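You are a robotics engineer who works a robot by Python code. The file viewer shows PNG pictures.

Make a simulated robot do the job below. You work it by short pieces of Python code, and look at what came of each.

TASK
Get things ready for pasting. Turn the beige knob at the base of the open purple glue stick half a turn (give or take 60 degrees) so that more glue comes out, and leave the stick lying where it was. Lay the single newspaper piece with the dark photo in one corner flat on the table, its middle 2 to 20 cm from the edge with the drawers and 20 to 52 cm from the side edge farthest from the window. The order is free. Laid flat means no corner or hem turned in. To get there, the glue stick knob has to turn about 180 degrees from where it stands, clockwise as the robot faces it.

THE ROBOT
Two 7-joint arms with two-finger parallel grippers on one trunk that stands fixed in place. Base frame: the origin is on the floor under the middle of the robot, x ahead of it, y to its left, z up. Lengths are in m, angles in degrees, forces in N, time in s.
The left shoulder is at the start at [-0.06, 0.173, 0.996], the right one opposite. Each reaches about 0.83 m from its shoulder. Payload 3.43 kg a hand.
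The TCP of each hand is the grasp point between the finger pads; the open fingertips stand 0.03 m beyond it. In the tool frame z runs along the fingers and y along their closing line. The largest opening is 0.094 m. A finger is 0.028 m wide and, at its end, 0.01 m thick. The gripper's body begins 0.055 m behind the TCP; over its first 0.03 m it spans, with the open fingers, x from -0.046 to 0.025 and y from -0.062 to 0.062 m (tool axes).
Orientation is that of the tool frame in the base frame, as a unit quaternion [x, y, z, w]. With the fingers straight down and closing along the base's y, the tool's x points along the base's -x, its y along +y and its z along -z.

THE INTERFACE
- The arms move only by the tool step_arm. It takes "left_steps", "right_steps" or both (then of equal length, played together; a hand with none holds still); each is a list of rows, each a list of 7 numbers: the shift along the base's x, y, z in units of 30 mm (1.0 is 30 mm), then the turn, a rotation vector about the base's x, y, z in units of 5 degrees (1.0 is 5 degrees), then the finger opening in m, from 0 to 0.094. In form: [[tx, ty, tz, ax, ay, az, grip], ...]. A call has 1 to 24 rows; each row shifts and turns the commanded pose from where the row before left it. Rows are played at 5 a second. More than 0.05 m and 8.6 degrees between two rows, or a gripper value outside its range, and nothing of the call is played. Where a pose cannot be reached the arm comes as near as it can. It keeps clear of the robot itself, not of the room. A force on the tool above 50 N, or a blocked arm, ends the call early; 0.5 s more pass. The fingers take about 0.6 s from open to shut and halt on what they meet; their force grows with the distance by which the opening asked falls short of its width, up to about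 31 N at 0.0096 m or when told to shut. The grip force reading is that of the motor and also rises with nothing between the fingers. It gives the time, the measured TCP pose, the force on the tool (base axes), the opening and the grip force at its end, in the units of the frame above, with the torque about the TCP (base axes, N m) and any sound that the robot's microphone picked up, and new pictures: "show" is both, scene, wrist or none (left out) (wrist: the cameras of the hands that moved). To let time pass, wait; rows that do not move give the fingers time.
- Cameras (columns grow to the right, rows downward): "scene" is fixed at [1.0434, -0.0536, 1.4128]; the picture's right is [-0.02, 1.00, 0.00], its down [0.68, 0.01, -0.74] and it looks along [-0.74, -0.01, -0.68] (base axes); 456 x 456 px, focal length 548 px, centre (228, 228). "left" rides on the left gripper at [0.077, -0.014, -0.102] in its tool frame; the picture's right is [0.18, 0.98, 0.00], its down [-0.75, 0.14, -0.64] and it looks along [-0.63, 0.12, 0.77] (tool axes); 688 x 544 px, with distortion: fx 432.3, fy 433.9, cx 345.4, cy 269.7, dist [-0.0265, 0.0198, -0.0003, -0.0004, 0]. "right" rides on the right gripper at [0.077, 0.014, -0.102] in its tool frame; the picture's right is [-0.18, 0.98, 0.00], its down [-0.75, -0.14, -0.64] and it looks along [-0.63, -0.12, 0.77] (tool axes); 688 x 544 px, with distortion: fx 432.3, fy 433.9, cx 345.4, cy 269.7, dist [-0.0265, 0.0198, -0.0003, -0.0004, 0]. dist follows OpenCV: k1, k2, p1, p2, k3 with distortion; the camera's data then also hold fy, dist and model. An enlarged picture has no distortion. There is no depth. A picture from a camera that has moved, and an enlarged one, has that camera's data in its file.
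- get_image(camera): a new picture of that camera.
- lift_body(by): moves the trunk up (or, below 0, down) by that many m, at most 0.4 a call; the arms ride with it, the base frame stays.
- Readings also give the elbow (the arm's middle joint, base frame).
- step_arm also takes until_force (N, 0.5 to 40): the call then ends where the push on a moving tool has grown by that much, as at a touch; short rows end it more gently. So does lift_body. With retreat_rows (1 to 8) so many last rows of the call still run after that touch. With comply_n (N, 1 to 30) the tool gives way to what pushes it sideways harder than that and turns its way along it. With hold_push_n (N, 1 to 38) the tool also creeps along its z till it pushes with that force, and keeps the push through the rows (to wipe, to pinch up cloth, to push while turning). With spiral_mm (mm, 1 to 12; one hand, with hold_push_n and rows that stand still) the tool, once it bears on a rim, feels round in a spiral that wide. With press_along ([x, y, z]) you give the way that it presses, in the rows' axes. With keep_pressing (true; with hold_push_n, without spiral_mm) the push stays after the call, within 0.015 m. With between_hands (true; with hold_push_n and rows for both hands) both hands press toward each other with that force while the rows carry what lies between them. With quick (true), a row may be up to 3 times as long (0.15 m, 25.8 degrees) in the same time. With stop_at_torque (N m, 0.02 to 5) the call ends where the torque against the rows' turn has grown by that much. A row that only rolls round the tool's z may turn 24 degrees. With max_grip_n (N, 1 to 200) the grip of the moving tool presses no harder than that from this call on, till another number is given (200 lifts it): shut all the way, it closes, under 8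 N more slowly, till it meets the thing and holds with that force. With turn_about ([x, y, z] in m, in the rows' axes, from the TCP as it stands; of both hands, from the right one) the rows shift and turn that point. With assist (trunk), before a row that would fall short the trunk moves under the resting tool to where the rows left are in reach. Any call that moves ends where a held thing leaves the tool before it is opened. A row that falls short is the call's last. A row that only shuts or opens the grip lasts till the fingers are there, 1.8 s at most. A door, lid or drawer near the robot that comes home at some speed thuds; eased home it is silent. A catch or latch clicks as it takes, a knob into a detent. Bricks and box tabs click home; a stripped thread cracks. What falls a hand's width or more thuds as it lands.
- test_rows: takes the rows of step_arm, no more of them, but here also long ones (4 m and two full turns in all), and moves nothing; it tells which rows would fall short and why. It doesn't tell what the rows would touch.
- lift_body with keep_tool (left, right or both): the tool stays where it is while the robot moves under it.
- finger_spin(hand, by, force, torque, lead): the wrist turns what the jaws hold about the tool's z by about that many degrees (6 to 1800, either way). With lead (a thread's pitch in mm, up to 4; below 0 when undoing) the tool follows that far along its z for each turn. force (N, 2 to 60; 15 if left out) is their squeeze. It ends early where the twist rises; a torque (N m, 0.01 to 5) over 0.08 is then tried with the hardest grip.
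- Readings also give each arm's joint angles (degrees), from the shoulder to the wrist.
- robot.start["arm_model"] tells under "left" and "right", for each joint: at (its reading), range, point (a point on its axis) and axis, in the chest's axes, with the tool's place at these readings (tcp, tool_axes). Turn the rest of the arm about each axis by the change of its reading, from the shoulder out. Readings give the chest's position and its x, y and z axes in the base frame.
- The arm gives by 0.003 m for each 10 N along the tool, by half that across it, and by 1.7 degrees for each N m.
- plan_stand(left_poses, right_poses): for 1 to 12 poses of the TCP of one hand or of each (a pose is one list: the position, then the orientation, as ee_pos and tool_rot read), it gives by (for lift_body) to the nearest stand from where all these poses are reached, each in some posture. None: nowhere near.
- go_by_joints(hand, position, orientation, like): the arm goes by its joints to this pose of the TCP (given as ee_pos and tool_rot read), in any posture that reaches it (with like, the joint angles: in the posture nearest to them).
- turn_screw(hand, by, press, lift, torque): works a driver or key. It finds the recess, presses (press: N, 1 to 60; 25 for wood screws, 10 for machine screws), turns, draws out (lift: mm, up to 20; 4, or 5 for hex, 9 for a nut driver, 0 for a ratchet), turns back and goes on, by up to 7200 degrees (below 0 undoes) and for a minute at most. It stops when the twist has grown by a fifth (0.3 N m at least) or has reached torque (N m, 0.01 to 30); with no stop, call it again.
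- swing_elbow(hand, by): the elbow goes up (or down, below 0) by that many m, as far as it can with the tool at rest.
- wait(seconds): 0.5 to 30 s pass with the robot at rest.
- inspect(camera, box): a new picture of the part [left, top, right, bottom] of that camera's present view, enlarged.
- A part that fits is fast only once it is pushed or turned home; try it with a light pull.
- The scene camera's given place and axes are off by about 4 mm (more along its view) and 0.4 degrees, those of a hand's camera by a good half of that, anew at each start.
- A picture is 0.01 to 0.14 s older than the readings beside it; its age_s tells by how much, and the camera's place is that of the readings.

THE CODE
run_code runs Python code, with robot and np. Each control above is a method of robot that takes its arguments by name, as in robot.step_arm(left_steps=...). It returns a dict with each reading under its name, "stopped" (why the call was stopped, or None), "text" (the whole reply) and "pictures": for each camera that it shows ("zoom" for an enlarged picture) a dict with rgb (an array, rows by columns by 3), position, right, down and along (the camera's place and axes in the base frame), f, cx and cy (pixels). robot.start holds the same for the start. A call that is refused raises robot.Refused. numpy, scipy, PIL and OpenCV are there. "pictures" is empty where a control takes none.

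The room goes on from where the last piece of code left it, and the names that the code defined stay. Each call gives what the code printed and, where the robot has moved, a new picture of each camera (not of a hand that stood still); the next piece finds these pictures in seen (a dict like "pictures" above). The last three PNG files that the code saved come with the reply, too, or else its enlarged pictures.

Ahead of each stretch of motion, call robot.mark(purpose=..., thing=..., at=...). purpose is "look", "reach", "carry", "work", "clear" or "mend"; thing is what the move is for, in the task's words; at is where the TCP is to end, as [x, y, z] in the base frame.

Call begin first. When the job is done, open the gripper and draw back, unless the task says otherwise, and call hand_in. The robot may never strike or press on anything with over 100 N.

Request:
begin()

```text
The code runs in /workdir/runs/start0.
time_s: 0.0
left_ee_pos: [0.3604, 0.0496, 1.0844]
left_tool_rot: [0.0, 1.0, 0.001, 0.0]
left_force: [0.3, -0.7, -0.2]
left_ft_torque: [-0.01, -0.01, 0.0]
left_opening: 0.0939
left_gripper_force: 0.1
left_joint angles: [-31.2, 19.6, 1.8, 77.7, -22.1, 86.7, 33.4]
left_elbow: [0.1035, 0.2046, 1.2733]
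right_ee_pos: [0.3454, -0.2549, 1.0896]
right_tool_rot: [0.0, 1.0, 0.0, 0.0]
right_force: [0.4, 0.5, -0.1]
right_ft_torque: [-0.01, -0.03, -0.02]
right_opening: 0.0941
right_gripper_force: 0.0
right_joint angles: [-8.1, 5.0, -0.9, 83.4, -20.8, 85.5, 6.2]
right_elbow: [0.0451, -0.2763, 1.2833]
trunk travel left (down, up): [-0.273, 0.062]
chest position: [-0.0902, -0.0001, 0.9996]
chest axes: [[0.9889, -0.0002, -0.1486], [0.0002, 1.0, 0.0], [0.1486, 0.0, 0.9889]]
at 0 s; pictures: scene, right, left
```

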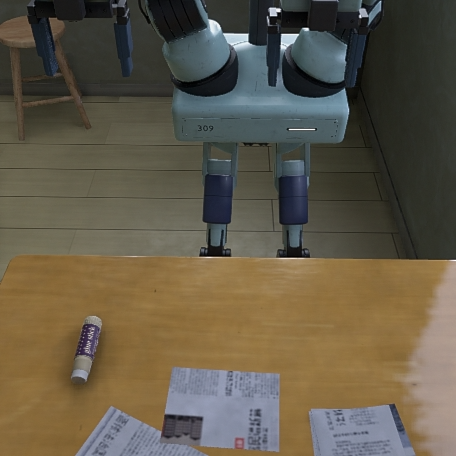

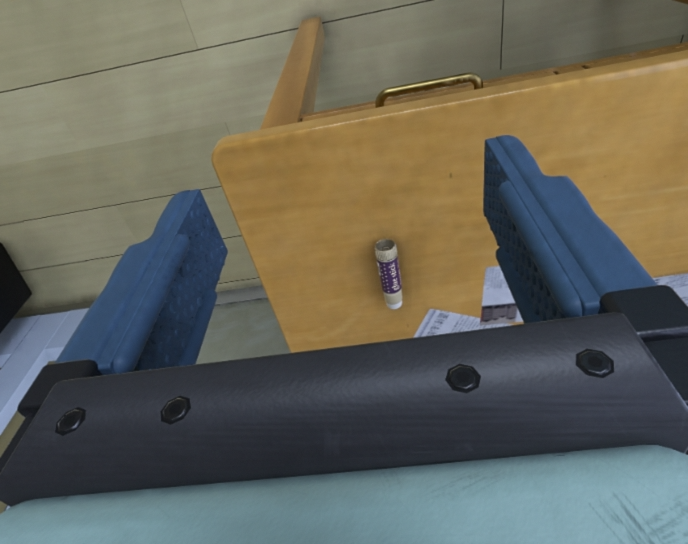

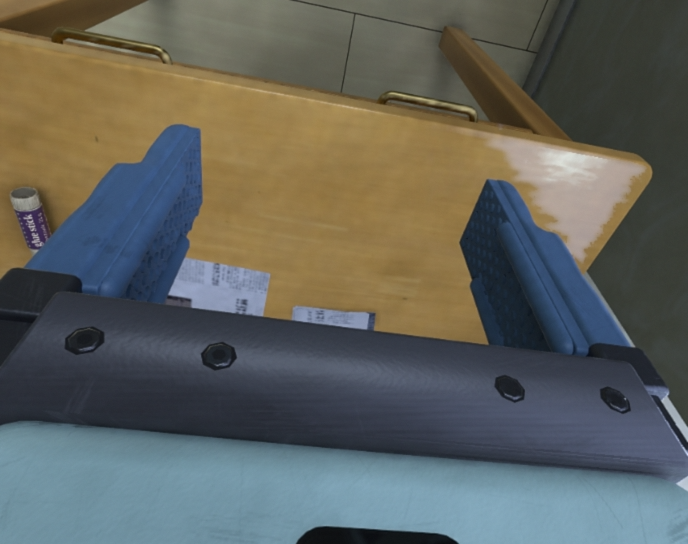

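```python
from PIL import Image
import cv2
print(robot.start.keys())
for k,v in robot.start['pictures'].items():
    print(k,{a:b for a,b in v.items() if a!='rgb'})
print(robot.start['arm_model'])
def sv(p,name):
    Image.fromarray(np.asarray(p['rgb']).astype('uint8')).save(name)
a=robot.inspect(camera='scene',box=[50,300,140,390]);sv(a['pictures']['zoom'],'a.png')
b=robot.inspect(camera='scene',box=[60,256,300,456]);sv(b['pictures']['zoom'],'b.png')
c=robot.inspect(camera='scene',box=[256,256,456,456]);sv(c['pictures']['zoom'],'c.png')
print({a:b for a,b in c['pictures']['zoom'].items() if a!='rgb'}, c['text'])
```

```text
dict_keys(['stopped', 'text', 'time_s', 'left_ee_pos', 'left_tool_rot', 'left_force', 'left_ft_torque', 'left_opening', 'left_gripper_force', 'left_joint angles', 'left_elbow', 'right_ee_pos', 'right_tool_rot', 'right_force', 'right_ft_torque', 'right_opening', 'right_gripper_force', 'right_joint angles', 'right_elbow', 'trunk travel left (down, up)', 'chest position', 'chest axes', 'pictures', 'arm_model'])
scene {'position': array([ 1.0434, -0.0536,  1.4128]), 'right': array([-0.0176,  0.9998,  0.    ]), 'down': array([ 0.6762,  0.0119, -0.7366]), 'along': array([-0.7365, -0.0129, -0.6763]), 'f': 547.6, 'cx': 228.0, 'cy': 228.0, 'age_s': 0.105}
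right {'position': array([ 0.2691, -0.2408,  1.1903]), 'right': array([1.840e-01, 9.829e-01, 1.000e-04]), 'down': array([ 0.7531, -0.141 ,  0.6426]), 'along': array([ 0.6318, -0.1183, -0.7661]), 'f': 432.3, 'cx': 345.4, 'cy': 269.7, 'fy': 433.9, 'dist': array([-0.0265,  0.0198, -0.0003, -0.0004,  0.    ]), 'model': 'radial', 'age_s': 0.082}
left {'position': array([0.2851, 0.0356, 1.1872]), 'right': array([-0.182 ,  0.9833,  0.    ]), 'down': array([0.753 , 0.1393, 0.6432]), 'along': array([ 0.6324,  0.117 , -0.7657]), 'f': 432.3, 'cx': 345.4, 'cy': 269.7, 'fy': 433.9, 'dist': array([-0.0265,  0.0198, -0.0003, -0.0004,  0.    ]), 'model': 'radial', 'age_s': 0.101}
{'left': {'at': [-31.19, 19.57, 1.82, 77.66, -22.08, 86.7, 33.45], 'range': [[-129.0, 129.0], [-84.0, 118.0], [-147.0, 147.0], [2.0, 147.0], [-164.0, 164.0], [-115.0, 115.0], [-172.0, 172.0]], 'point': [[0.03, 0.1192, -0.1485], [0.03, 0.1734, 0.0], [0.0577, 0.1889, 0.0914], [0.1504, 0.2038, 0.2996], [0.2336, 0.1615, 0.3398], [0.402, 0.0501, 0.3534], [0.4124, 0.0501, 0.2842]], 'axis': [[0.0, 0.3429, 0.9394], [0.5179, 0.8036, -0.2933], [-0.2865, -0.1601, -0.9446], [0.5433, 0.7849, -0.2979], [-0.8322, 0.5505, -0.0671], [0.5453, 0.8343, 0.0819], [-0.1487, 0.0002, 0.9889]], 'slides': [False, False, False, False, False, False, False], 'tcp': [0.4325, 0.0501, 0.1507], 'tool_axes': [[-0.9889, 0.0002, -0.1487], [0.0002, 1.0, -0.0001], [0.1487, -0.0002, -0.9889]]}, 'right': {'at': [-8.06, 4.99, -0.95, 83.39, -20.76, 85.46, 6.15], 'range': [[-129.0, 129.0], [-84.0, 118.0], [-147.0, 147.0], [2.0, 147.0], [-164.0, 164.0], [-115.0, 115.0], [-172.0, 172.0]], 'point': [[0.03, -0.1192, -0.1485], [0.03, -0.1734, 0.0], [0.0383, -0.2054, 0.0909], [0.0928, -0.2747, 0.3017], [0.1863, -0.2768, 0.3416], [0.387, -0.2552, 0.3556], [0.3974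, -0.2552, 0.2863]], 'axis': [[0.0, 0.3429, -0.9394], [-0.1402, 0.9301, 0.3395], [0.086, -0.3302, 0.94], [-0.1239, 0.9326, 0.3389], [0.9919, 0.1066, 0.0692], [-0.1058, 0.9943, -0.0157], [0.1488, 0.0002, -0.9889]], 'slides': [False, False, False, False, False, False, False], 'tcp': [0.4175, -0.2552, 0.1528], 'tool_axes': [[-0.9889, 0.0002, -0.1488], [0.0002, 1.0, 0.0003], [0.1488, 0.0002, -0.9889]]}}
{'position': array([ 1.0434, -0.0536,  1.4128]), 'right': array([-0.0176,  0.9998,  0.    ]), 'down': array([ 0.6762,  0.0119, -0.7366]), 'along': array([-0.7365, -0.0129, -0.6763]), 'f': 1248.6, 'cx': -63.8, 'cy': -63.8, 'age_s': 0.078} 2.28 times; it has an f, cx and cy of its own
at 3 s; pictures: a.png, b.png, c.png
```

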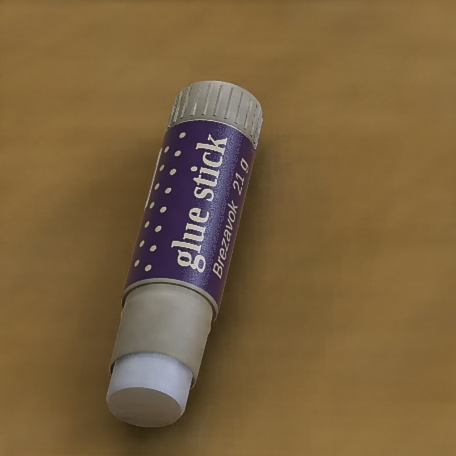

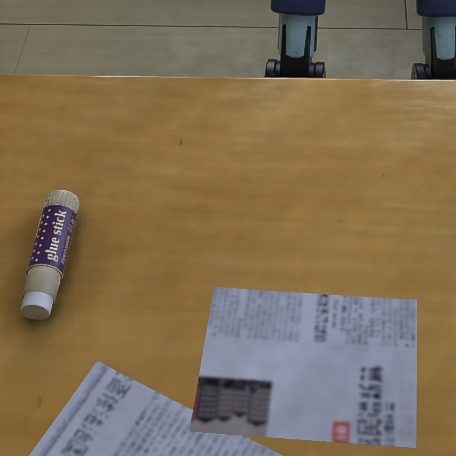

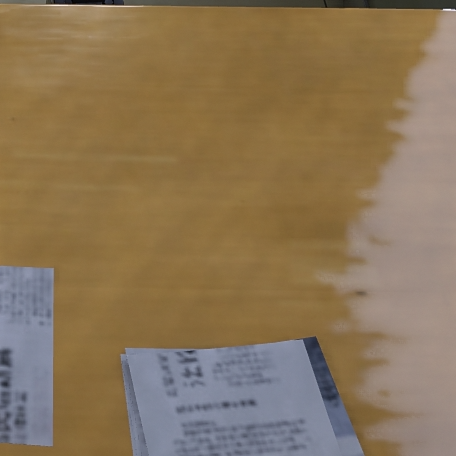

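```python
a2=robot.inspect(camera='right',box=[340,225,440,320]);sv(a2['pictures']['zoom'],'a.png')
b2=robot.inspect(camera='right',box=[400,240,560,360]);sv(b2['pictures']['zoom'],'b.png')
c2=robot.inspect(camera='scene',box=[150,350,290,456]);sv(c2['pictures']['zoom'],'c.png')
for z in (a2,b2,c2): print({a:b for a,b in z['pictures']['zoom'].items() if a!='rgb'}, z['pictures']['zoom']['rgb'].shape)
```

```text
{'position': array([ 0.2691, -0.2407,  1.1903]), 'right': array([1.838e-01, 9.830e-01, 1.000e-04]), 'down': array([ 0.7531, -0.1409,  0.6426]), 'along': array([ 0.6318, -0.1181, -0.7661]), 'f': 2470.0, 'cx': 88.5, 'cy': 254.6, 'age_s': 0.08} (541, 688, 3)
{'position': array([ 0.2691, -0.2407,  1.1903]), 'right': array([1.838e-01, 9.830e-01, 1.000e-04]), 'down': array([ 0.7531, -0.1409,  0.6426]), 'along': array([ 0.6318, -0.1181, -0.7661]), 'f': 1842.9, 'cx': -233.1, 'cy': 140.8, 'age_s': 0.091} (541, 688, 3)
{'position': array([ 1.0434, -0.0536,  1.4128]), 'right': array([-0.0176,  0.9998,  0.    ]), 'down': array([ 0.6762,  0.0119, -0.7366]), 'along': array([-0.7365, -0.0129, -0.6763]), 'f': 1783.7, 'cx': 254.1, 'cy': -286.6, 'age_s': 0.082} (456, 456, 3)
at 7 s; pictures: a.png, b.png, c.png
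```

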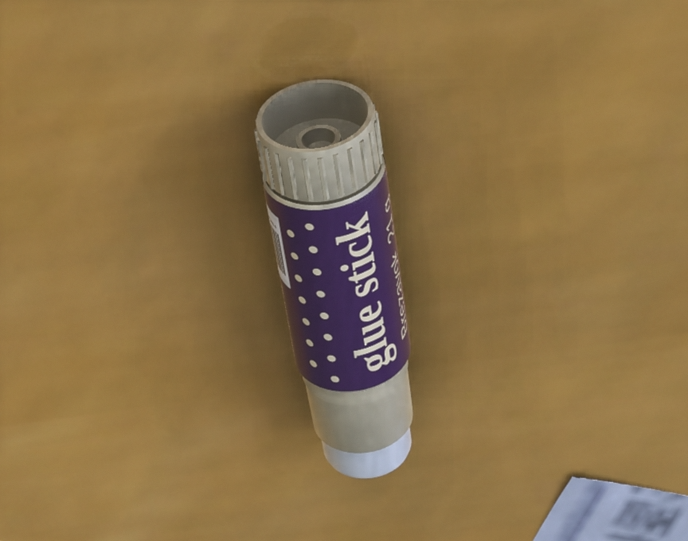

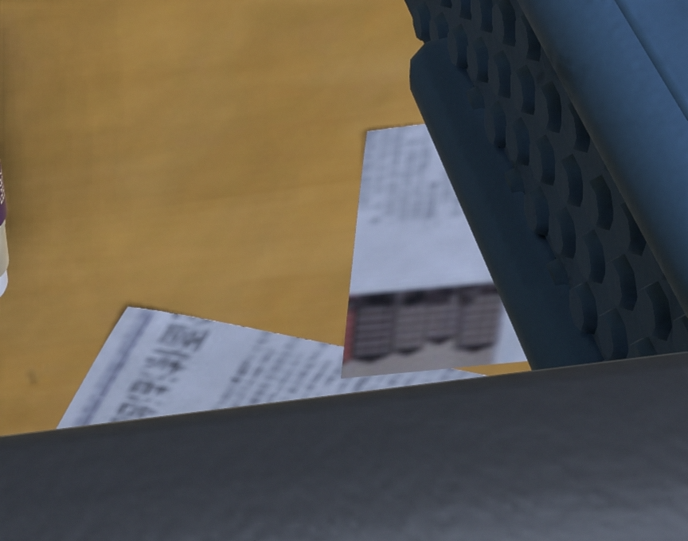

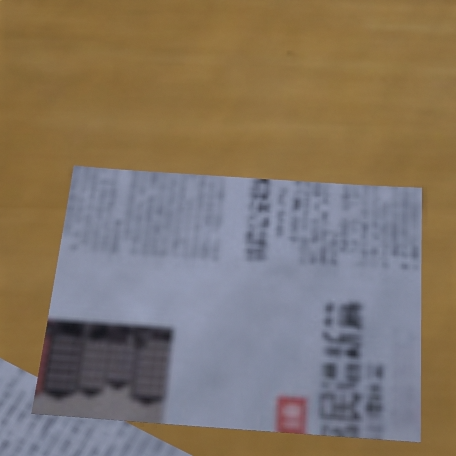

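```python
def ray(p,u,v):
    if 'dist' in p and p.get('dist') is not None:
        K=np.array([[p['f'],0,p['cx']],[0,p.get('fy',p['f']),p['cy']],[0,0,1]])
        x,y=cv2.undistortPoints(np.array([[[u,v]]],float),K,np.array(p['dist'],float))[0,0]
    else:
        x=(u-p['cx'])/p['f'];y=(v-p['cy'])/p.get('fy',p['f'])
    d=np.array(p['along'])+x*np.array(p['right'])+y*np.array(p['down'])
    return np.array(p['position']),d/np.linalg.norm(d)
def tri(*obs):
    A=np.zeros((3,3));B=np.zeros(3);rs=[ray(*o) for o in obs]
    for o,d in rs:
        M=np.eye(3)-np.outer(d,d);A+=M;B+=M@o
    X=np.linalg.solve(A,B)
    return X,[float(np.linalg.norm(np.cross(X-o,d))) for o,d in rs]
def onz(p,u,v,z):
    o,d=ray(p,u,v);return o+d*(z-o[2])/d[2]
def proj(p,X):
    d=np.array(X)-p['position'];z=d@p['along'];x=d@p['right']/z;y=d@p['down']/z
    if p.get('dist') is not None:
        k1,k2,p1,p2,k3=p['dist'];r2=x*x+y*y;s=1+k1*r2+k2*r2*r2+k3*r2**3
        x,y=x*s+2*p1*x*y+p2*(r2+2*x*x),y*s+p1*(r2+2*y*y)+2*p2*x*y
    return np.array([p['cx']+p['f']*x,p['cy']+p.get('fy',p['f'])*y])
np.set_printoptions(precision=4,suppress=True)
Z=lambda r:r['pictures']['zoom']
S=robot.start['pictures']
print(tri((Z(c2),73,166),(Z(b2),367,130)))
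print(tri((Z(c2),32,413),(Z(b2),341,378)))
print(tri((Z(b),98,361),(Z(b2),128,306)))
print(tri((Z(c2),422,187),(S['left'],270,273)))
print(tri((Z(c),316,337),(S['left'],376,313)))
l1=robot.inspect(camera='left',box=[160,230,400,360]);sv(Z(l1),'a.png')
l2=robot.inspect(camera='left',box=[0,170,100,270]);sv(Z(l2),'b.png')
r3=robot.inspect(camera='right',box=[190,50,510,250]);sv(Z(r3),'c.png')
```

```text
(array([ 0.6326, -0.1342,  0.7833]), [0.0006952075321193073, 0.000695207532119321])
(array([ 0.7374, -0.1398,  0.7833]), [0.0003702023246033309, 0.00037020232460334483])
(array([ 0.691 , -0.2055,  0.7839]), [0.0002985320014212614, 0.0002985320014212627])
(array([0.6404, 0.0072, 0.7837]), [3.383553344242436e-05, 3.3835533442404944e-05])
(array([0.6827, 0.1498, 0.7856]), [0.0006111602242785828, 0.0006111602242785001])
at 10 s; pictures: a.png, b.png, c.png
```

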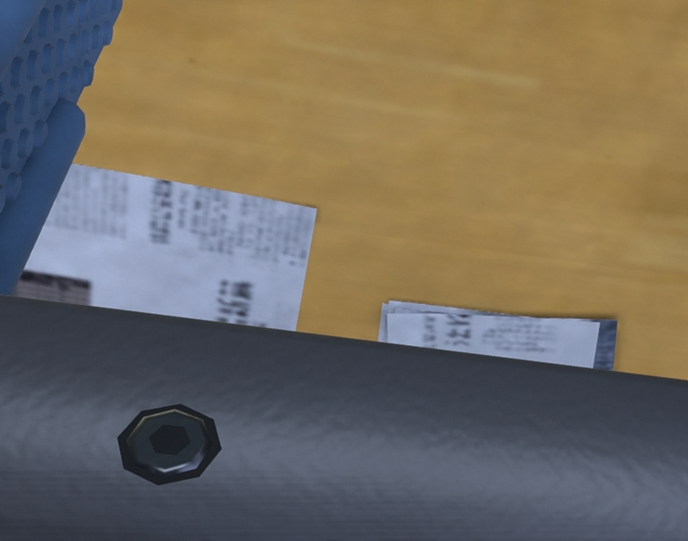

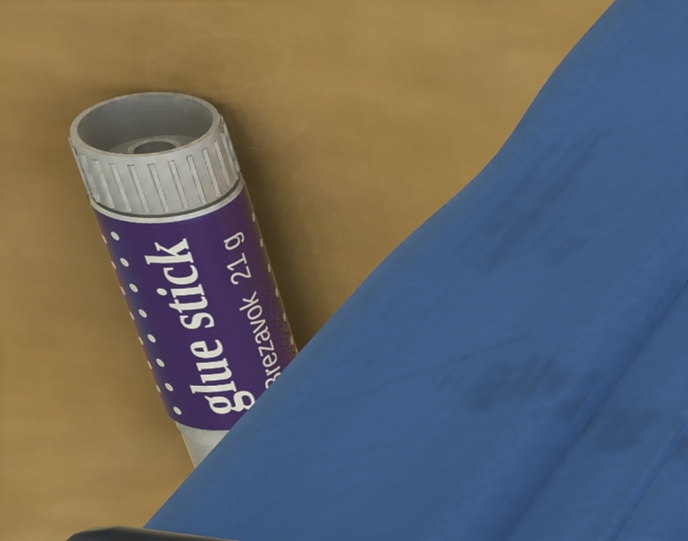

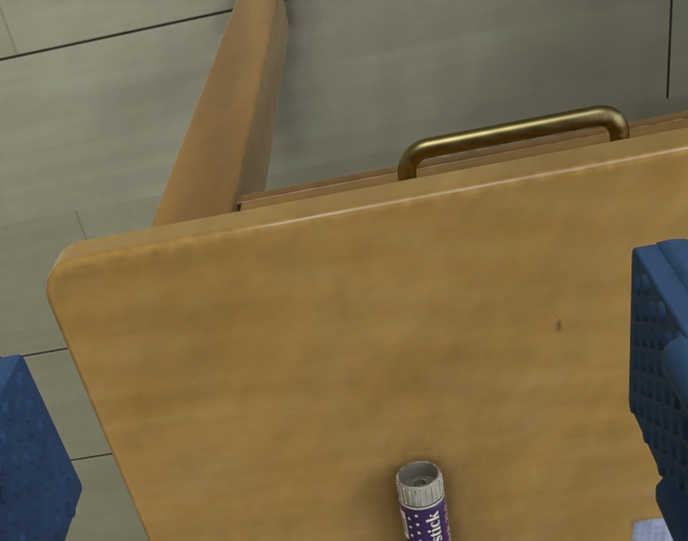

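```python
zt=0.783
for n,pts in [('scene',[(20,255),(228,258),(450,260),(0,283)]),('right',[(213,160),(250,260),(289,350),(300,128),(680,58)]),('left',[(651,175),(620,225),(588,268),(600,150),(10,38)])]:
    for q in pts: print(n,q,onz(S[n],*q,zt))
print('paper',[onz(Z(c2),*q,zt) for q in [(73,166),(422,187),(421,442),(32,413)]])
# stick
print('knob end centre',tri((Z(a2),315,116),(Z(l2),145,125)))
print('k top',tri((Z(a2),368,212),(Z(l2),188,238),(Z(a),227,139)))
print('g',tri((Z(a2),381,362),(Z(l2),232,402),(Z(a),187,260)))
q1=robot.inspect(camera='right',box=[0,220,320,460]);sv(Z(q1),'a.png')
q2=robot.inspect(camera='left',box=[448,0,688,544]);sv(Z(q2),'b.png')
q3=robot.inspect(camera='scene',box=[0,0,456,456]);sv(Z(q3),'c.png')
```

```text
scene (20, 255) [ 0.4279 -0.4001  0.783 ]
scene (228, 258) [ 0.4287 -0.0644  0.783 ]
scene (450, 260) [0.4269 0.2906 0.783 ]
scene (0, 283) [ 0.4883 -0.4129  0.783 ]
right (213, 160) [ 0.4376 -0.4094  0.783 ]
right (250, 260) [ 0.5688 -0.4142  0.783 ]
right (289, 350) [ 0.7395 -0.4125  0.783 ]
right (300, 128) [ 0.4217 -0.314   0.783 ]
right (680, 58) [0.4216 0.0297 0.783 ]
left (651, 175) [0.4352 0.3867 0.783 ]
left (620, 225) [0.4976 0.3912 0.783 ]
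left (588, 268) [0.5622 0.3893 0.783 ]
left (600, 150) [0.4199 0.319  0.783 ]
left (10, 38) [ 0.4196 -0.2283  0.783 ]
paper [array([ 0.6325, -0.1349,  0.783 ]), array([0.6399, 0.0073, 0.783 ]), array([0.7457, 0.0015, 0.783 ]), array([ 0.7373, -0.1402,  0.783 ])]
knob end centre (array([ 0.5665, -0.2505,  0.7972]), [0.00016305440193618948, 0.00016305440193626987])
k top (array([ 0.5861, -0.2436,  0.8052]), [0.0006876525383768156, 0.00026660598964527534, 0.0005133897203887633])
g (array([ 0.6259, -0.2455,  0.8063]), [0.0007851506073487936, 0.0003691992031728236, 0.0008968660013321546])
at 14 s; pictures: a.png, b.png, c.png
```

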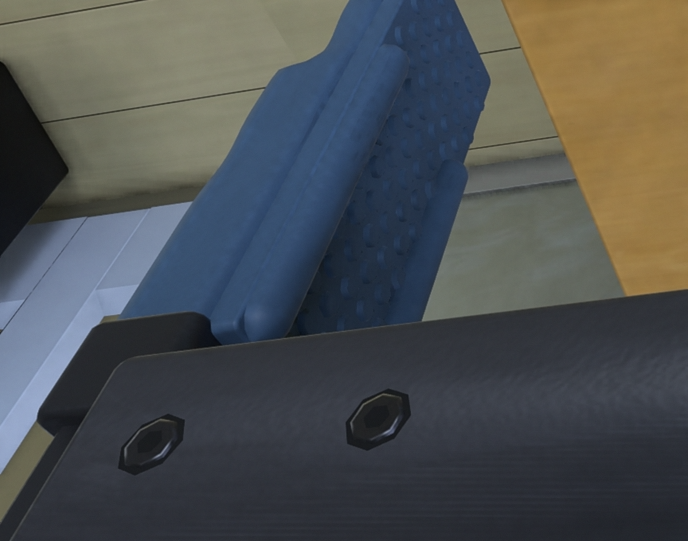

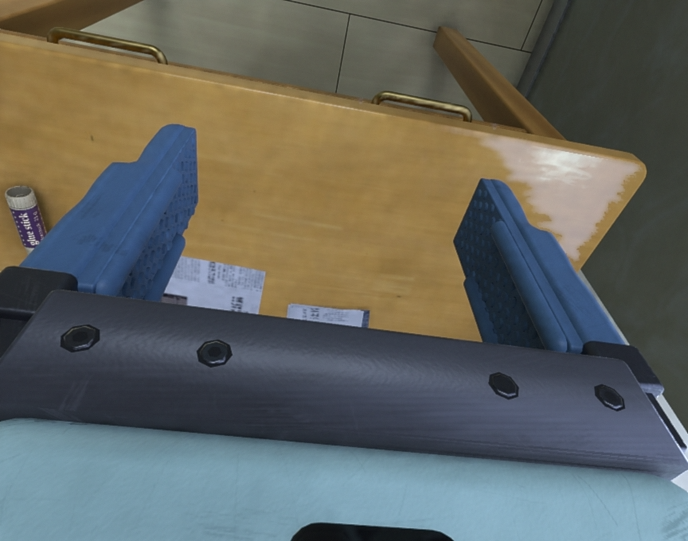

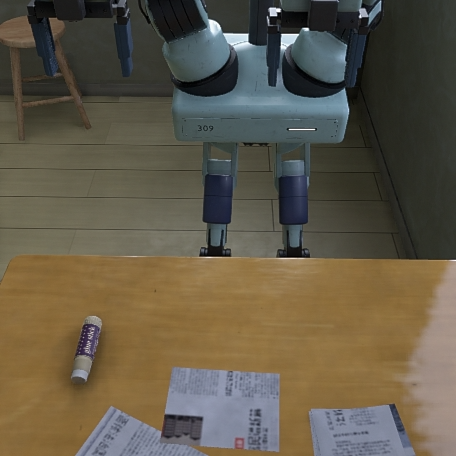

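```python
from scipy.spatial.transform import Rotation as R
from scipy.optimize import least_squares
def circ(c,ax,r,n=72):
    ax=np.array(ax,float)/np.linalg.norm(ax);u=np.cross(ax,[0.1,0.2,1]);u/=np.linalg.norm(u);w=np.cross(ax,u)
    t=np.linspace(0,2*np.pi,n);return np.array(c)+r*(np.outer(np.cos(t),u)+np.outer(np.sin(t),w))
# silhouette points of the body (tangent rays)
sil=[(Z(a2),[(267,200),(285,290),(302,372),(387,175),(398,265),(409,360)]),
     (Z(l2),[(94,212),(130,313),(165,412),(246,187),(271,267),(296,345)]),
     (Z(a),[(167,128),(145,210),(124,290),(255,152),(237,230),(219,308)])]
def res(p):
    c=np.array([0.5665,p[0],p[1]]);ax=np.array([np.cos(p[2]),np.sin(p[2]),0]);out=[]
    for pic,pts in sil:
        for q in pts:
            o,d=ray(pic,*q);n=np.cross(d,ax);n/=np.linalg.norm(n);out.append(abs((o-c)@n)-p[3])
    return out
s=least_squares(res,[-0.25,0.797,0,0.012]);print(s.x,np.degrees(s.x[2]),s.fun)
c0=np.array([0.5665,s.x[0],s.x[1]]);ax0=np.array([np.cos(s.x[2]),np.sin(s.x[2]),0]);r0=s.x[3]
def overlay(pic,c,ax,secs):
    im=np.array(pic['rgb']).astype('uint8').copy()
    for t,r in secs:
        P=np.array([proj(pic,X) for X in circ(c+ax*t,ax,r)])
        cv2.polylines(im,[(P*16).astype(np.int32)],False,(0,255,0),1,cv2.LINE_AA,4)
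    return im
secs=[(0,r0),(0.013,r0),(0.066,r0),(0.086,r0-.001),(0.097,r0-.0025)]
Image.fromarray(overlay(Z(a2),c0,ax0,secs)).save('a.png');Image.fromarray(overlay(Z(a),c0,ax0,secs)).save('b.png')
dn=[0,1,0,0]
for kw in [dict(right_poses=[[0.615,-0.25,0.81]+dn]),dict(left_poses=[[0.66,-0.066,0.81]+dn]),dict(right_poses=[[0.66,-0.066,0.81]+dn])]:
    print(robot.plan_stand(**kw)['text'])
```

```text
[-0.2505  0.7973 -0.0008  0.0122] -0.04556635548588706 [ 0.     -0.0004 -0.0009  0.0002 -0.0001 -0.0005 -0.      0.0001  0.0002
  0.0003  0.0003  0.0004  0.0003  0.0003  0.0003 -0.0003 -0.0002 -0.0002]
by: None
by: None
by: None
at 17 s; pictures: scene, a.png, b.png
```

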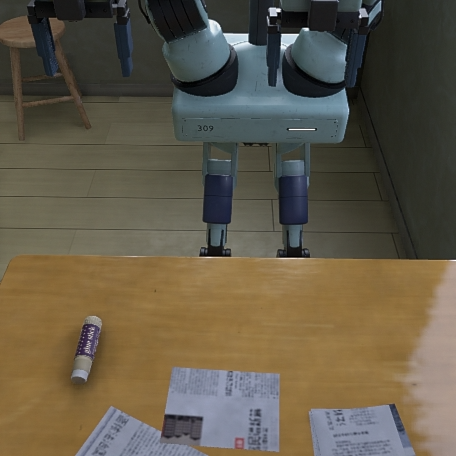

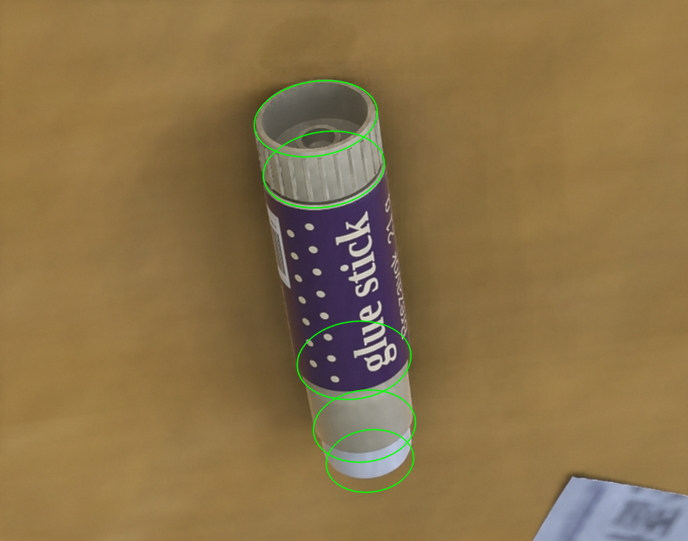

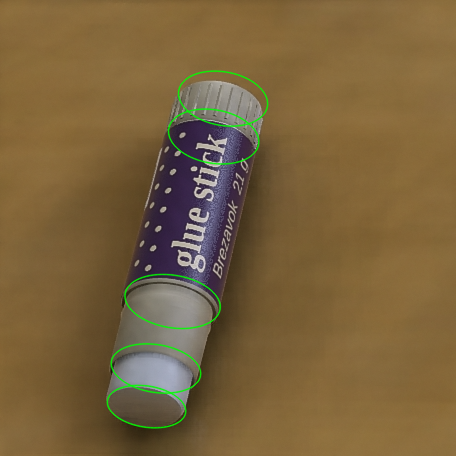

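```python
Rdn=R.from_quat([0,1,0,0])
def tilt(deg,yaw=0): return R.from_euler('z',yaw,degrees=True)*R.from_euler('y',-deg,degrees=True)*Rdn
print(tilt(20).as_matrix())
for t in (10,15,20,25,30,40,50):
    q=list(tilt(t).as_quat())
    print(t,[robot.plan_stand(**kw).get('by') for kw in [dict(right_poses=[[0.605,-0.25,0.815]+q]),dict(left_poses=[[0.645,-0.066,0.81]+q]),dict(right_poses=[[0.645,-0.066,0.81]+q])]])
r=robot.plan_stand(right_poses=[[0.605,-0.25,0.815]+list(tilt(30).as_quat())]);print(r)
```

```text
[[-0.9397  0.      0.342 ]
 [ 0.      1.      0.    ]
 [-0.342   0.     -0.9397]]
10 [None, None, None]
15 [None, None, None]
20 [None, None, None]
25 [0.0, None, None]
30 [0.0, None, None]
40 [0.0, None, 0.0]
50 [0.0, None, 0.0]
{'stopped': None, 'text': 'by: 0.0', 'by': 0.0, 'pictures': {}}
at 22 s; pictures: scene
```

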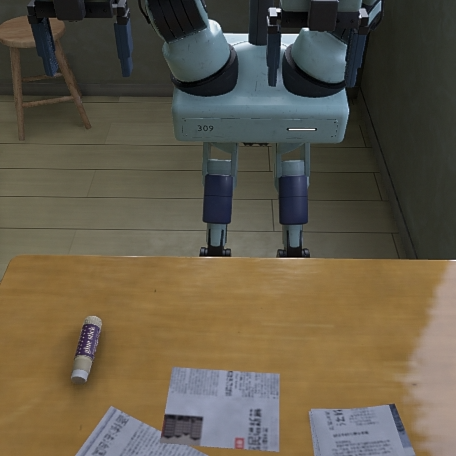

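```python
AM=robot.start['arm_model']
chest=[np.array(robot.start['chest position']),np.array(robot.start['chest axes']).T]
def fk(h,q,full=False):
    m=AM[h];Rm=np.eye(3);t=np.zeros(3);pts=[]
    for i in range(7):
        p=np.array(m['point'][i]);a=np.array(m['axis'][i]);a=a/np.linalg.norm(a)
        pts.append(chest[0]+chest[1]@(Rm@p+t))
        Ri=R.from_rotvec(a*np.radians(q[i]-m['at'][i])).as_matrix()
        t=Rm@(p-Ri@p)+t;Rm=Rm@Ri
    P=chest[0]+chest[1]@(Rm@np.array(m['tcp'])+t);O=chest[1]@Rm@np.array(m['tool_axes']).T
    return (P,R.from_matrix(O),pts) if full else (P,R.from_matrix(O))
for h in ('left','right'):
    P,O,pts=fk(h,AM[h]['at'],True);print(P,O.as_quat(),pts[3])
def ik(h,P,O,q0,w=1e-5):
    rg=np.array(AM[h]['range']);q0=np.clip(np.array(q0,float),rg[:,0]+.1,rg[:,1]-.1)
    def f(q):
        p,o=fk(h,q);return np.r_[p-P,0.2*(o*O.inv()).as_rotvec(),w*(q-q0)]
    s=least_squares(f,q0,bounds=(rg[:,0],rg[:,1]),x_scale=50)
    return s.x,np.linalg.norm(s.fun[:6])
for t in (10,15,20,25,30,35,40):
    print(t,ik('right',np.array([0.605,-0.25,0.815]),tilt(t),AM['right']['at']))
for t in (25,30,35,40,45):
    print(t,ik('right',np.array([0.645,-0.066,0.815]),tilt(t),AM['right']['at']))
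def onerow(P0,O0,P1,O1,g):
    return list((np.array(P1)-P0)/0.03)+list(np.degrees((O1*O0.inv()).as_rotvec())/5)+[g]
st=robot.start
PR0,OR0=np.array(st['right_ee_pos']),R.from_quat(st['right_tool_rot'])
PL0,OL0=np.array(st['left_ee_pos']),R.from_quat(st['left_tool_rot'])
for t in (15,20,25):
    print(t,robot.test_rows(right_steps=[onerow(PR0,OR0,[0.605,-0.25,0.815],tilt(t),0.05)])['text'])
for t in (30,35,40):
    print(t,robot.test_rows(right_steps=[onerow(PR0,OR0,[0.645,-0.066,0.815],tilt(t),0.05)])['text'])
```

```text
[0.3599 0.0499 1.0844] [ 0.0002  1.     -0.0001  0.    ] [0.1031 0.2037 1.2735]
[ 0.3453 -0.2554  1.0887] [0.0002 1.     0.0001 0.0001] [ 0.0463 -0.2748  1.2842]
10 (array([  2.5831,  71.5756,  -3.6899,  13.123 , -14.9409,  73.8178,
        -5.204 ]), np.float64(0.0076179774739555915))
15 (array([  3.4547,  63.7061,   0.7535,  29.802 , -19.9948,  62.1248,
        -1.9228]), np.float64(1.2315930894423948e-05))
20 (array([  3.776 ,  56.9067,   0.4279,  44.7655, -21.3616,  49.3252,
         1.0186]), np.float64(3.757840196613061e-06))
25 (array([  3.9444,  52.8122,  -0.1883,  54.4469, -22.8458,  38.9158,
         3.4054]), np.float64(1.860323850324906e-06))
30 (array([  3.78  ,  49.923 ,  -1.4342,  61.996 , -24.3913,  29.2916,
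         5.8174]), np.float64(1.9991202255846163e-06))
35 (array([  2.9226,  47.8912,  -3.8633,  68.2128, -25.5075,  19.9426,
         8.1815]), np.float64(2.8905294269834255e-06))
40 (array([  0.9608,  46.6575,  -8.0331,  73.4317, -24.7601,  10.5671,
         9.4442]), np.float64(4.025147660731015e-06))
25 (array([-12.9702,  78.7789,  -5.2555,  13.1706, -21.9868,  58.8753,
        13.6254]), np.float64(0.0029885643656073))
30 (array([-14.0459,  68.9853,  -5.7077,  35.1987, -27.8135,  43.6149,
        21.3782]), np.float64(5.858994840593651e-06))
35 (array([-16.0891,  64.7561, -10.0507,  46.4918, -30.4222,  32.417 ,
        27.5311]), np.float64(3.020086283144086e-06))
40 (array([-19.7783,  62.8751, -17.6505,  54.3251, -30.3271,  22.1586,
        32.8094]), np.float64(4.859235298764435e-06))
45 (array([-25.6697,  63.4213, -29.499 ,  60.3517, -22.0905,  11.8003,
        32.9961]), np.float64(7.103532269179417e-06))
15 every row is in reach
20 every row is in reach
25 every row is in reach
30 every row is in reach
35 every row is in reach
40 every row is in reach
at 25 s; pictures: scene
```

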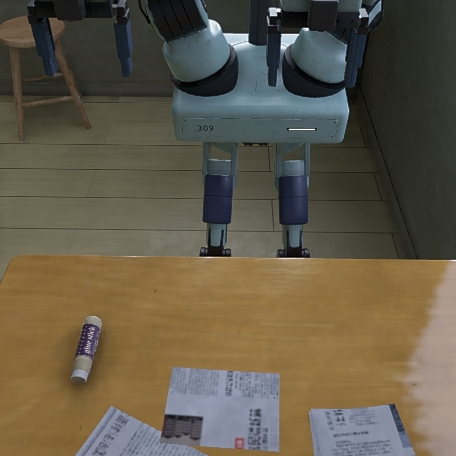

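```python
h1=robot.inspect(camera='scene',box=[255,0,385,130]);sv(Z(h1),'a.png')
h2=robot.inspect(camera='scene',box=[10,0,140,130]);sv(Z(h2),'b.png')
# finger outline in the tool frame from the right hand camera
def toolplane(pic,P,O,u,v,y):
    o,d=ray(pic,u,v);o=O.inv().apply(o-P);d=O.inv().apply(d);return o+d*(y-o[1])/d[1]
for q in [(485,140),(484,213),(496,245),(523,320)]: print(q,toolplane(S['right'],PR0,OR0,*q,0.047))
for q in [(200,190),(227,246),(217,290),(195,362)]: print(q,toolplane(S['right'],PR0,OR0,*q,-0.047))
h3=robot.inspect(camera='right',box=[440,110,688,340]);sv(Z(h3),'c.png')
```

```text
(485, 140) [0.0133 0.047  0.0292]
(484, 213) [-0.0138  0.047   0.0286]
(496, 245) [-0.0158  0.047   0.0125]
(523, 320) [-0.0203  0.047  -0.0168]
(200, 190) [ 0.0142 -0.047   0.0268]
(227, 246) [-0.0105 -0.047   0.0281]
(217, 290) [-0.0133 -0.047   0.007 ]
(195, 362) [-0.0142 -0.047  -0.0225]
at 27 s; pictures: a.png, b.png, c.png
```

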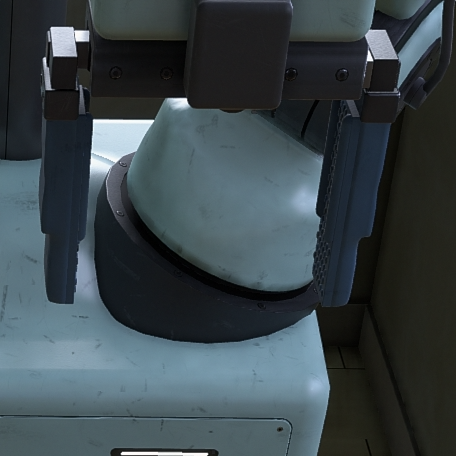

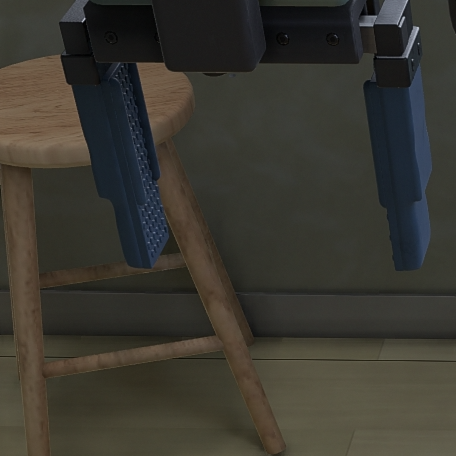

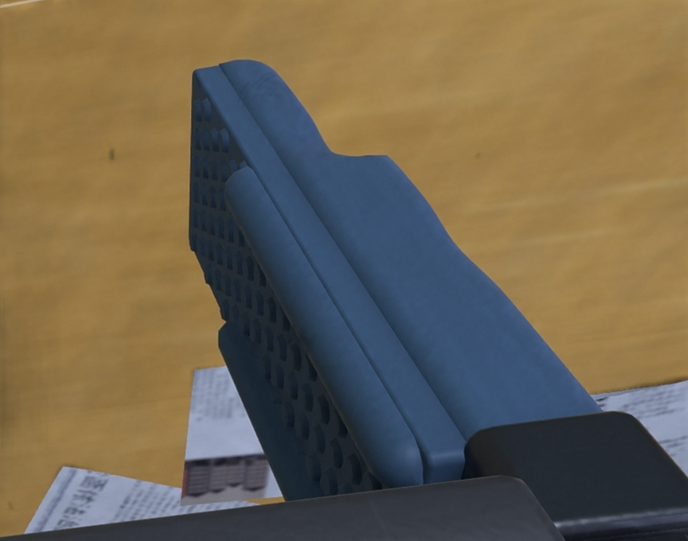

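```python
from scipy.spatial.transform import Slerp
from math import comb
last=robot.start
def pose(h,r=None):
    r=r or last;return np.array(r[h+'_ee_pos'],float),R.from_quat(r[h+'_tool_rot'])
def ease(n,a=0.25):
    t=(np.arange(n)+.5)/n;v=np.minimum(1,np.minimum(t,1-t)/a);s=np.r_[0,np.cumsum(v)];return s/s[-1]
def bez(pts,s):
    n=len(pts)-1;return sum(comb(n,i)*(1-s)**(n-i)*s**i*np.array(p,float) for i,p in enumerate(pts))
def path(P0,O0,ctrl,O1,n,g0,g1,rs=(0,1)):
    ss=ease(n);rv=(O1*O0.inv()).as_rotvec()
    Ps=[bez([P0]+list(ctrl),s) for s in ss]
    Os=[R.from_rotvec(rv*np.clip((s-rs[0])/(rs[1]-rs[0]),0,1))*O0 for s in ss]
    rows=[onerow(Ps[i],Os[i],Ps[i+1],Os[i+1],float(g0+(g1-g0)*min(1,ss[i+1]*1.5))) for i in range(n)]
    rows=[[float(x) for x in r] for r in rows]
    A=np.array(rows);print('max step',np.linalg.norm(A[:,:3],axis=1).max()*.03,np.linalg.norm(A[:,3:6],axis=1).max()*5)
    return rows
rows=path(PR0,OR0,[[0.60,-0.09,0.96],[0.655,-0.066,0.835]],tilt(35),18,0.094,0.06)
t=robot.test_rows(right_steps=rows+[[0,0,-0.7,0,0,0,0.06],[-5.2,0,0,0,0,0,0.06]]);print(t['text'])
if 'every row' in t['text']:
    robot.mark(purpose='reach',thing='newspaper piece with the dark photo',at=[0.655,-0.066,0.817])
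    last=robot.step_arm(right_steps=rows);print(last['text'])
```

```text
max step 0.0431184558319349 2.58196721311476
every row is in reach
time_s: 30.7
left_ee_pos: [0.3603, 0.0496, 1.0844]
left_tool_rot: [0.0, 1.0, 0.001, 0.0]
left_force: [-0.5, -0.7, -1.0]
left_ft_torque: [0.0, 0.01, 0.03]
left_opening: 0.0939
left_gripper_force: 0.0
left_joint angles: [-31.2, 19.6, 1.8, 77.7, -22.1, 86.7, 33.4]
left_elbow: [0.1035, 0.2046, 1.2733]
right_ee_pos: [0.6565, -0.0658, 0.834]
right_tool_rot: [0.002, 0.955, 0.0, 0.297]
right_force: [-0.7, 0.1, -0.4]
right_ft_torque: [-0.03, 0.01, 0.02]
right_opening: 0.0606
right_gripper_force: 0.1
right_joint angles: [-14.3, 66.8, -4.9, 38.0, -32.2, 39.0, 24.9]
right_elbow: [0.2568, -0.138, 1.0622]
right joints allow a turn about the tool's z of: [160.0, -200.0]
trunk travel left (down, up): [-0.273, 0.062]
chest position: [-0.0902, -0.0001, 0.9996]
chest axes: [[0.9889, 0.0, -0.1485], [0.0, 1.0, 0.0], [0.1485, 0.0, 0.9889]]
at 31 s; pictures: scene, right
```

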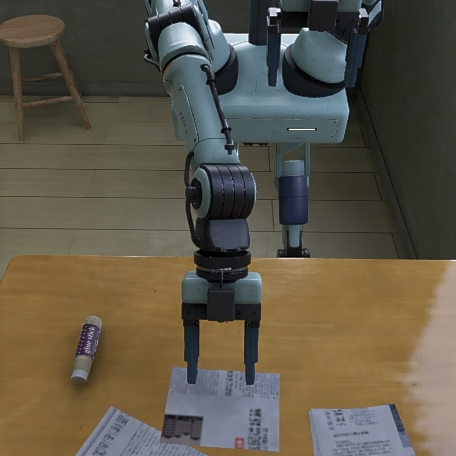

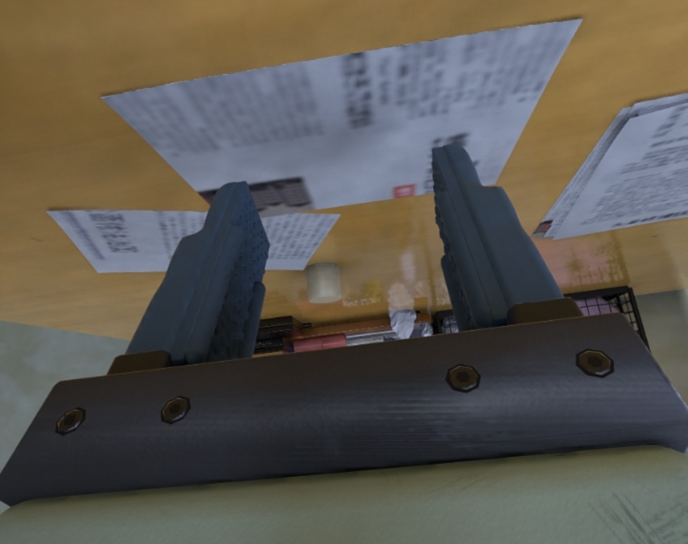

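```python
W1=seen['right']
print(tri((Z(c2),73,166),(W1,102,97)),tri((Z(c2),422,187),(W1,583,18)))
other0=[onz(W1,*q,0.784) for q in [(47,211),(340,214),(303,269),(97,272)]];print(other0)
last=robot.step_arm(right_steps=[[0,0,-0.13,0,0,0,0.06]]*3+[[0,0,-0.04,0,0,0,0.06]]*10,until_force=2.0);print(last['text'])
```

```text
(array([ 0.632 , -0.1336,  0.7806]), [0.0018042401726646152, 0.001804240172664788]) (array([0.6385, 0.0085, 0.7817]), [0.0010651284977599147, 0.0010651284977598655])
[array([ 0.6858, -0.199 ,  0.784 ]), array([ 0.7409, -0.0768,  0.784 ]), array([ 0.8296, -0.1197,  0.784 ]), array([ 0.7702, -0.2402,  0.784 ])]
time_s: 37.0
left_ee_pos: [0.3603, 0.0496, 1.0843]
left_tool_rot: [0.0, 1.0, 0.001, 0.0]
left_force: [-0.2, 0.0, 0.9]
left_ft_torque: [0.0, 0.04, 0.0]
left_opening: 0.0939
left_gripper_force: 0.0
left_joint angles: [-31.2, 19.6, 1.8, 77.7, -22.1, 86.7, 33.4]
left_elbow: [0.1035, 0.2046, 1.2733]
right_ee_pos: [0.6553, -0.0668, 0.8138]
right_tool_rot: [0.001, 0.954, 0.0, 0.298]
right_force: [0.5, 0.1, -0.3]
right_ft_torque: [0.0, 0.0, -0.02]
right_opening: 0.0578
right_gripper_force: 0.1
right_joint angles: [-13.7, 68.3, -5.6, 38.7, -32.5, 36.7, 25.7]
right_elbow: [0.2545, -0.1376, 1.056]
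right joints allow a turn about the tool's z of: [170.0, -210.0]
trunk travel left (down, up): [-0.273, 0.062]
chest position: [-0.0903, -0.0001, 0.9996]
chest axes: [[0.9889, 0.0, -0.1485], [0.0, 1.0, 0.0], [0.1485, 0.0, 0.9889]]
stopped in row 13 (right hand): the force on the tool changed by as much as was asked; the commanded pose now lies on the row's line, as far along as the tool got
at 37 s; pictures: scene, right
```

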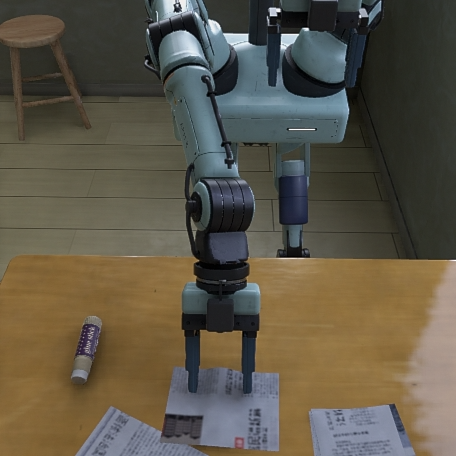

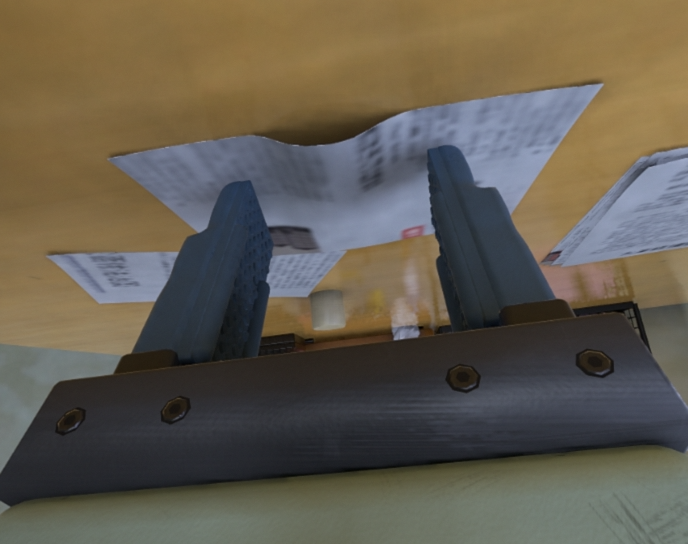

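```python
ss=ease(22)
rows=[[float(-0.15*(ss[i+1]-ss[i])/0.03),0,0,0,0,0,0.061] for i in range(22)]
robot.mark(purpose='carry',thing='newspaper piece with the dark photo',at=[0.505,-0.067,0.814])
last=robot.step_arm(right_steps=rows,hold_push_n=2.0,press_along=[0,0,-1]);print(last['text'])
```

```text
time_s: 42.1
left_ee_pos: [0.3603, 0.0496, 1.0844]
left_tool_rot: [0.0, 1.0, 0.001, 0.0]
left_force: [-0.3, -0.6, -0.8]
left_ft_torque: [0.0, -0.03, 0.03]
left_opening: 0.0939
left_gripper_force: 0.1
left_joint angles: [-31.2, 19.6, 1.8, 77.6, -22.1, 86.7, 33.4]
left_elbow: [0.1035, 0.2046, 1.2733]
right_ee_pos: [0.5061, -0.0669, 0.8125]
right_tool_rot: [0.001, 0.954, 0.0, 0.301]
right_force: [0.7, 0.4, 2.7]
right_ft_torque: [-0.06, -0.04, -0.01]
right_opening: 0.0608
right_gripper_force: 0.3
right_joint angles: [-42.0, 48.7, -38.8, 98.1, -39.0, 3.7, 54.0]
right_elbow: [0.1791, -0.0899, 1.1956]
right joints allow a turn about the tool's z of: [230.0, -260.0]
trunk travel left (down, up): [-0.273, 0.062]
chest position: [-0.0903, -0.0001, 0.9996]
chest axes: [[0.9889, 0.0, -0.1485], [0.0, 1.0, 0.0], [0.1485, 0.0, 0.9889]]
at 42 s; pictures: scene, right
```

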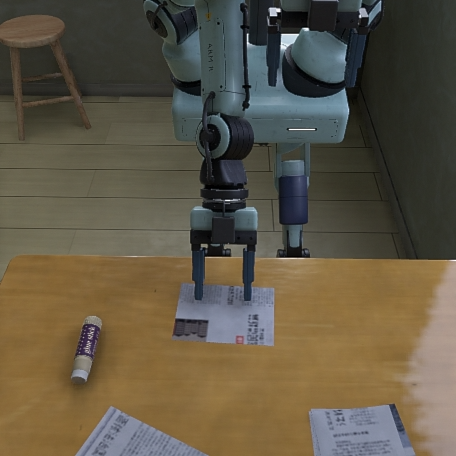

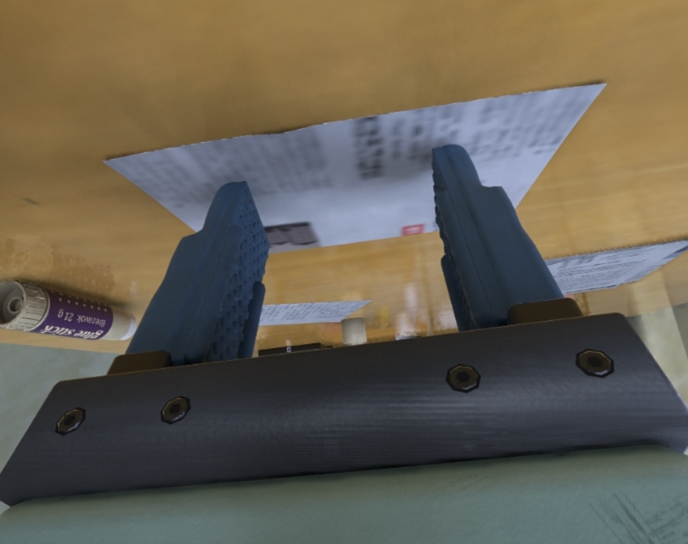

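```python
zt=0.781
pc=[onz(seen['scene'],*q,zt) for q in [(181,283),(275,288),(274,346),(172,339)]];print(pc,np.mean(pc,0))
w=robot.inspect(camera='right',box=[0,250,160,370]);sv(Z(w),'a.png')
T=17
Og=tilt(T);Pg=np.array([0.605,-0.252,0.8155])
qg,e=ik('right',Pg,Og,AM['right']['at']);print(qg,e)
K0=np.array([0.567,-0.252,0.793])  # knob end centre
def config(K,yaw,pit,rol,phi=0):
    # rotation of the stick: roll about own axis, pitch (knob up), yaw
    Q=R.from_euler('z',yaw,degrees=True)*R.from_euler('y',pit,degrees=True)*R.from_euler('x',rol,degrees=True)
    PRh=K+Q.apply(Pg-K0);ORh=Q*Og
    Ol=Q*R.from_euler('x',phi,degrees=True)*R.from_matrix(np.array([[0,-1,0],[0,0,-1],[1,0,0]]).T)
    return PRh,ORh,K-0.02*Q.apply([1,0,0]),Ol
for K in ([0.48,-0.14,0.96],[0.45,-0.12,0.98],[0.5,-0.17,0.95]):
  for yaw,pit,rol in [(-50,20,0),(-60,30,0),(-60,40,0),(-75,35,10),(-90,45,15),(-45,10,0)]:
    a_,b_,c_,d_=config(np.array(K),yaw,pit,rol)
    qr,er=ik('right',a_,b_,qg);ql,el=ik('left',c_,d_,AM['left']['at'])
    print(K,yaw,pit,rol,qr.round(),round(er,4),ql.round(),round(el,4))
```

```text
[array([ 0.4817, -0.1357,  0.781 ]), array([0.4893, 0.0083, 0.781 ]), array([0.5953, 0.0021, 0.781 ]), array([ 0.5861, -0.1399,  0.781 ])] [ 0.5381 -0.0663  0.781 ]
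[  3.7767  60.407    0.6944  36.7341 -20.4629  56.6106  -0.8395] 7.026351614644295e-06
[0.48, -0.14, 0.96] -50 20 0 [-11.  45.  -7.  43. -13.  87.  55.] 0.0 [ -1.  38.  30. 105. -16. -17.  60.] 0.0
[0.48, -0.14, 0.96] -60 30 0 [-6. 48. -4. 37. -6. 93. 62.] 0.0 [ 2. 40. 36. 95. -4.  7. 41.] 0.0
[0.48, -0.14, 0.96] -60 40 0 [ -0.  60.   6.  14.  -5. 109.  61.] 0.0002 [-15.  36.  17.  88.   3.  19.  44.] 0.0
[0.48, -0.14, 0.96] -75 35 10 [-5. 33. -7. 66.  4. 69. 74.] 0.0 [-1. 44. 34. 80.  5. 30. 14.] 0.0
[0.48, -0.14, 0.96] -90 45 15 [-2. 25. -7. 83. 16. 52. 80.] 0.0 [-11.  50.  25.  59.   2.  57.   4.] 0.0
[0.48, -0.14, 0.96] -45 10 0 [-17.  39. -11.  55. -20.  77.  56.] 0.0 [ -4.  40.  25. 110. -19. -37.  63.] 0.0
[0.45, -0.12, 0.98] -50 20 0 [-16.  37.  -8.  56. -14.  83.  59.] 0.0 [  0.  31.  31. 113. -18. -19.  64.] 0.0
[0.45, -0.12, 0.98] -60 30 0 [-10.  38.  -6.  53.  -5.  87.  65.] 0.0 [  7.  33.  41. 103.  -3.   6.  42.] 0.0
[0.45, -0.12, 0.98] -60 40 0 [-4. 43. -1. 46.  1. 94. 62.] 0.0 [-14.  29.  17.  96.   6.  18.  42.] 0.0
[0.45, -0.12, 0.98] -75 35 10 [-8. 26. -7. 76.  3. 66. 77.] 0.0 [ 3. 36. 35. 90.  9. 29. 11.] 0.0
[0.45, -0.12, 0.98] -90 45 15 [-5. 18. -7. 91. 14. 49. 84.] 0.0 [-9. 41. 24. 71.  5. 54.  3.] 0.0
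[0.45, -0.12, 0.98] -45 10 0 [-21.  33. -10.  65. -22.  75.  61.] 0.0 [ -5.  32.  23. 118. -19. -39.  67.] 0.0
[0.5, -0.17, 0.95] -50 20 0 [ -6.  53.  -4.  27. -15.  94.  51.] 0.0 [ -6.  44.  28.  97. -13. -16.  57.] 0.0
[0.5, -0.17, 0.95] -60 30 0 [ -1.  60.  -1.  13.  -9. 104.  58.] 0.0041 [-5. 45. 32. 87. -3.  8. 42.] 0.0
[0.5, -0.17, 0.95] -60 40 0 [  1.  61.  -4.  13.   3. 106.  57.] 0.0157 [-19.  43.  14.  80.   1.  20.  47.] 0.0
[0.5, -0.17, 0.95] -75 35 10 [-0. 38. -5. 57.  4. 73. 71.] 0.0 [-6. 50. 31. 71.  3. 32. 16.] 0.0
[0.5, -0.17, 0.95] -90 45 15 [ 2. 29. -7. 75. 17. 56. 77.] 0.0 [-15.  59.  24.  44.  -0.  62.   6.] 0.0
[0.5, -0.17, 0.95] -45 10 0 [-13.  44. -10.  46. -19.  79.  51.] 0.0 [ -7.  46.  25. 102. -16. -35.  61.] 0.0
at 45 s; pictures: a.png
```

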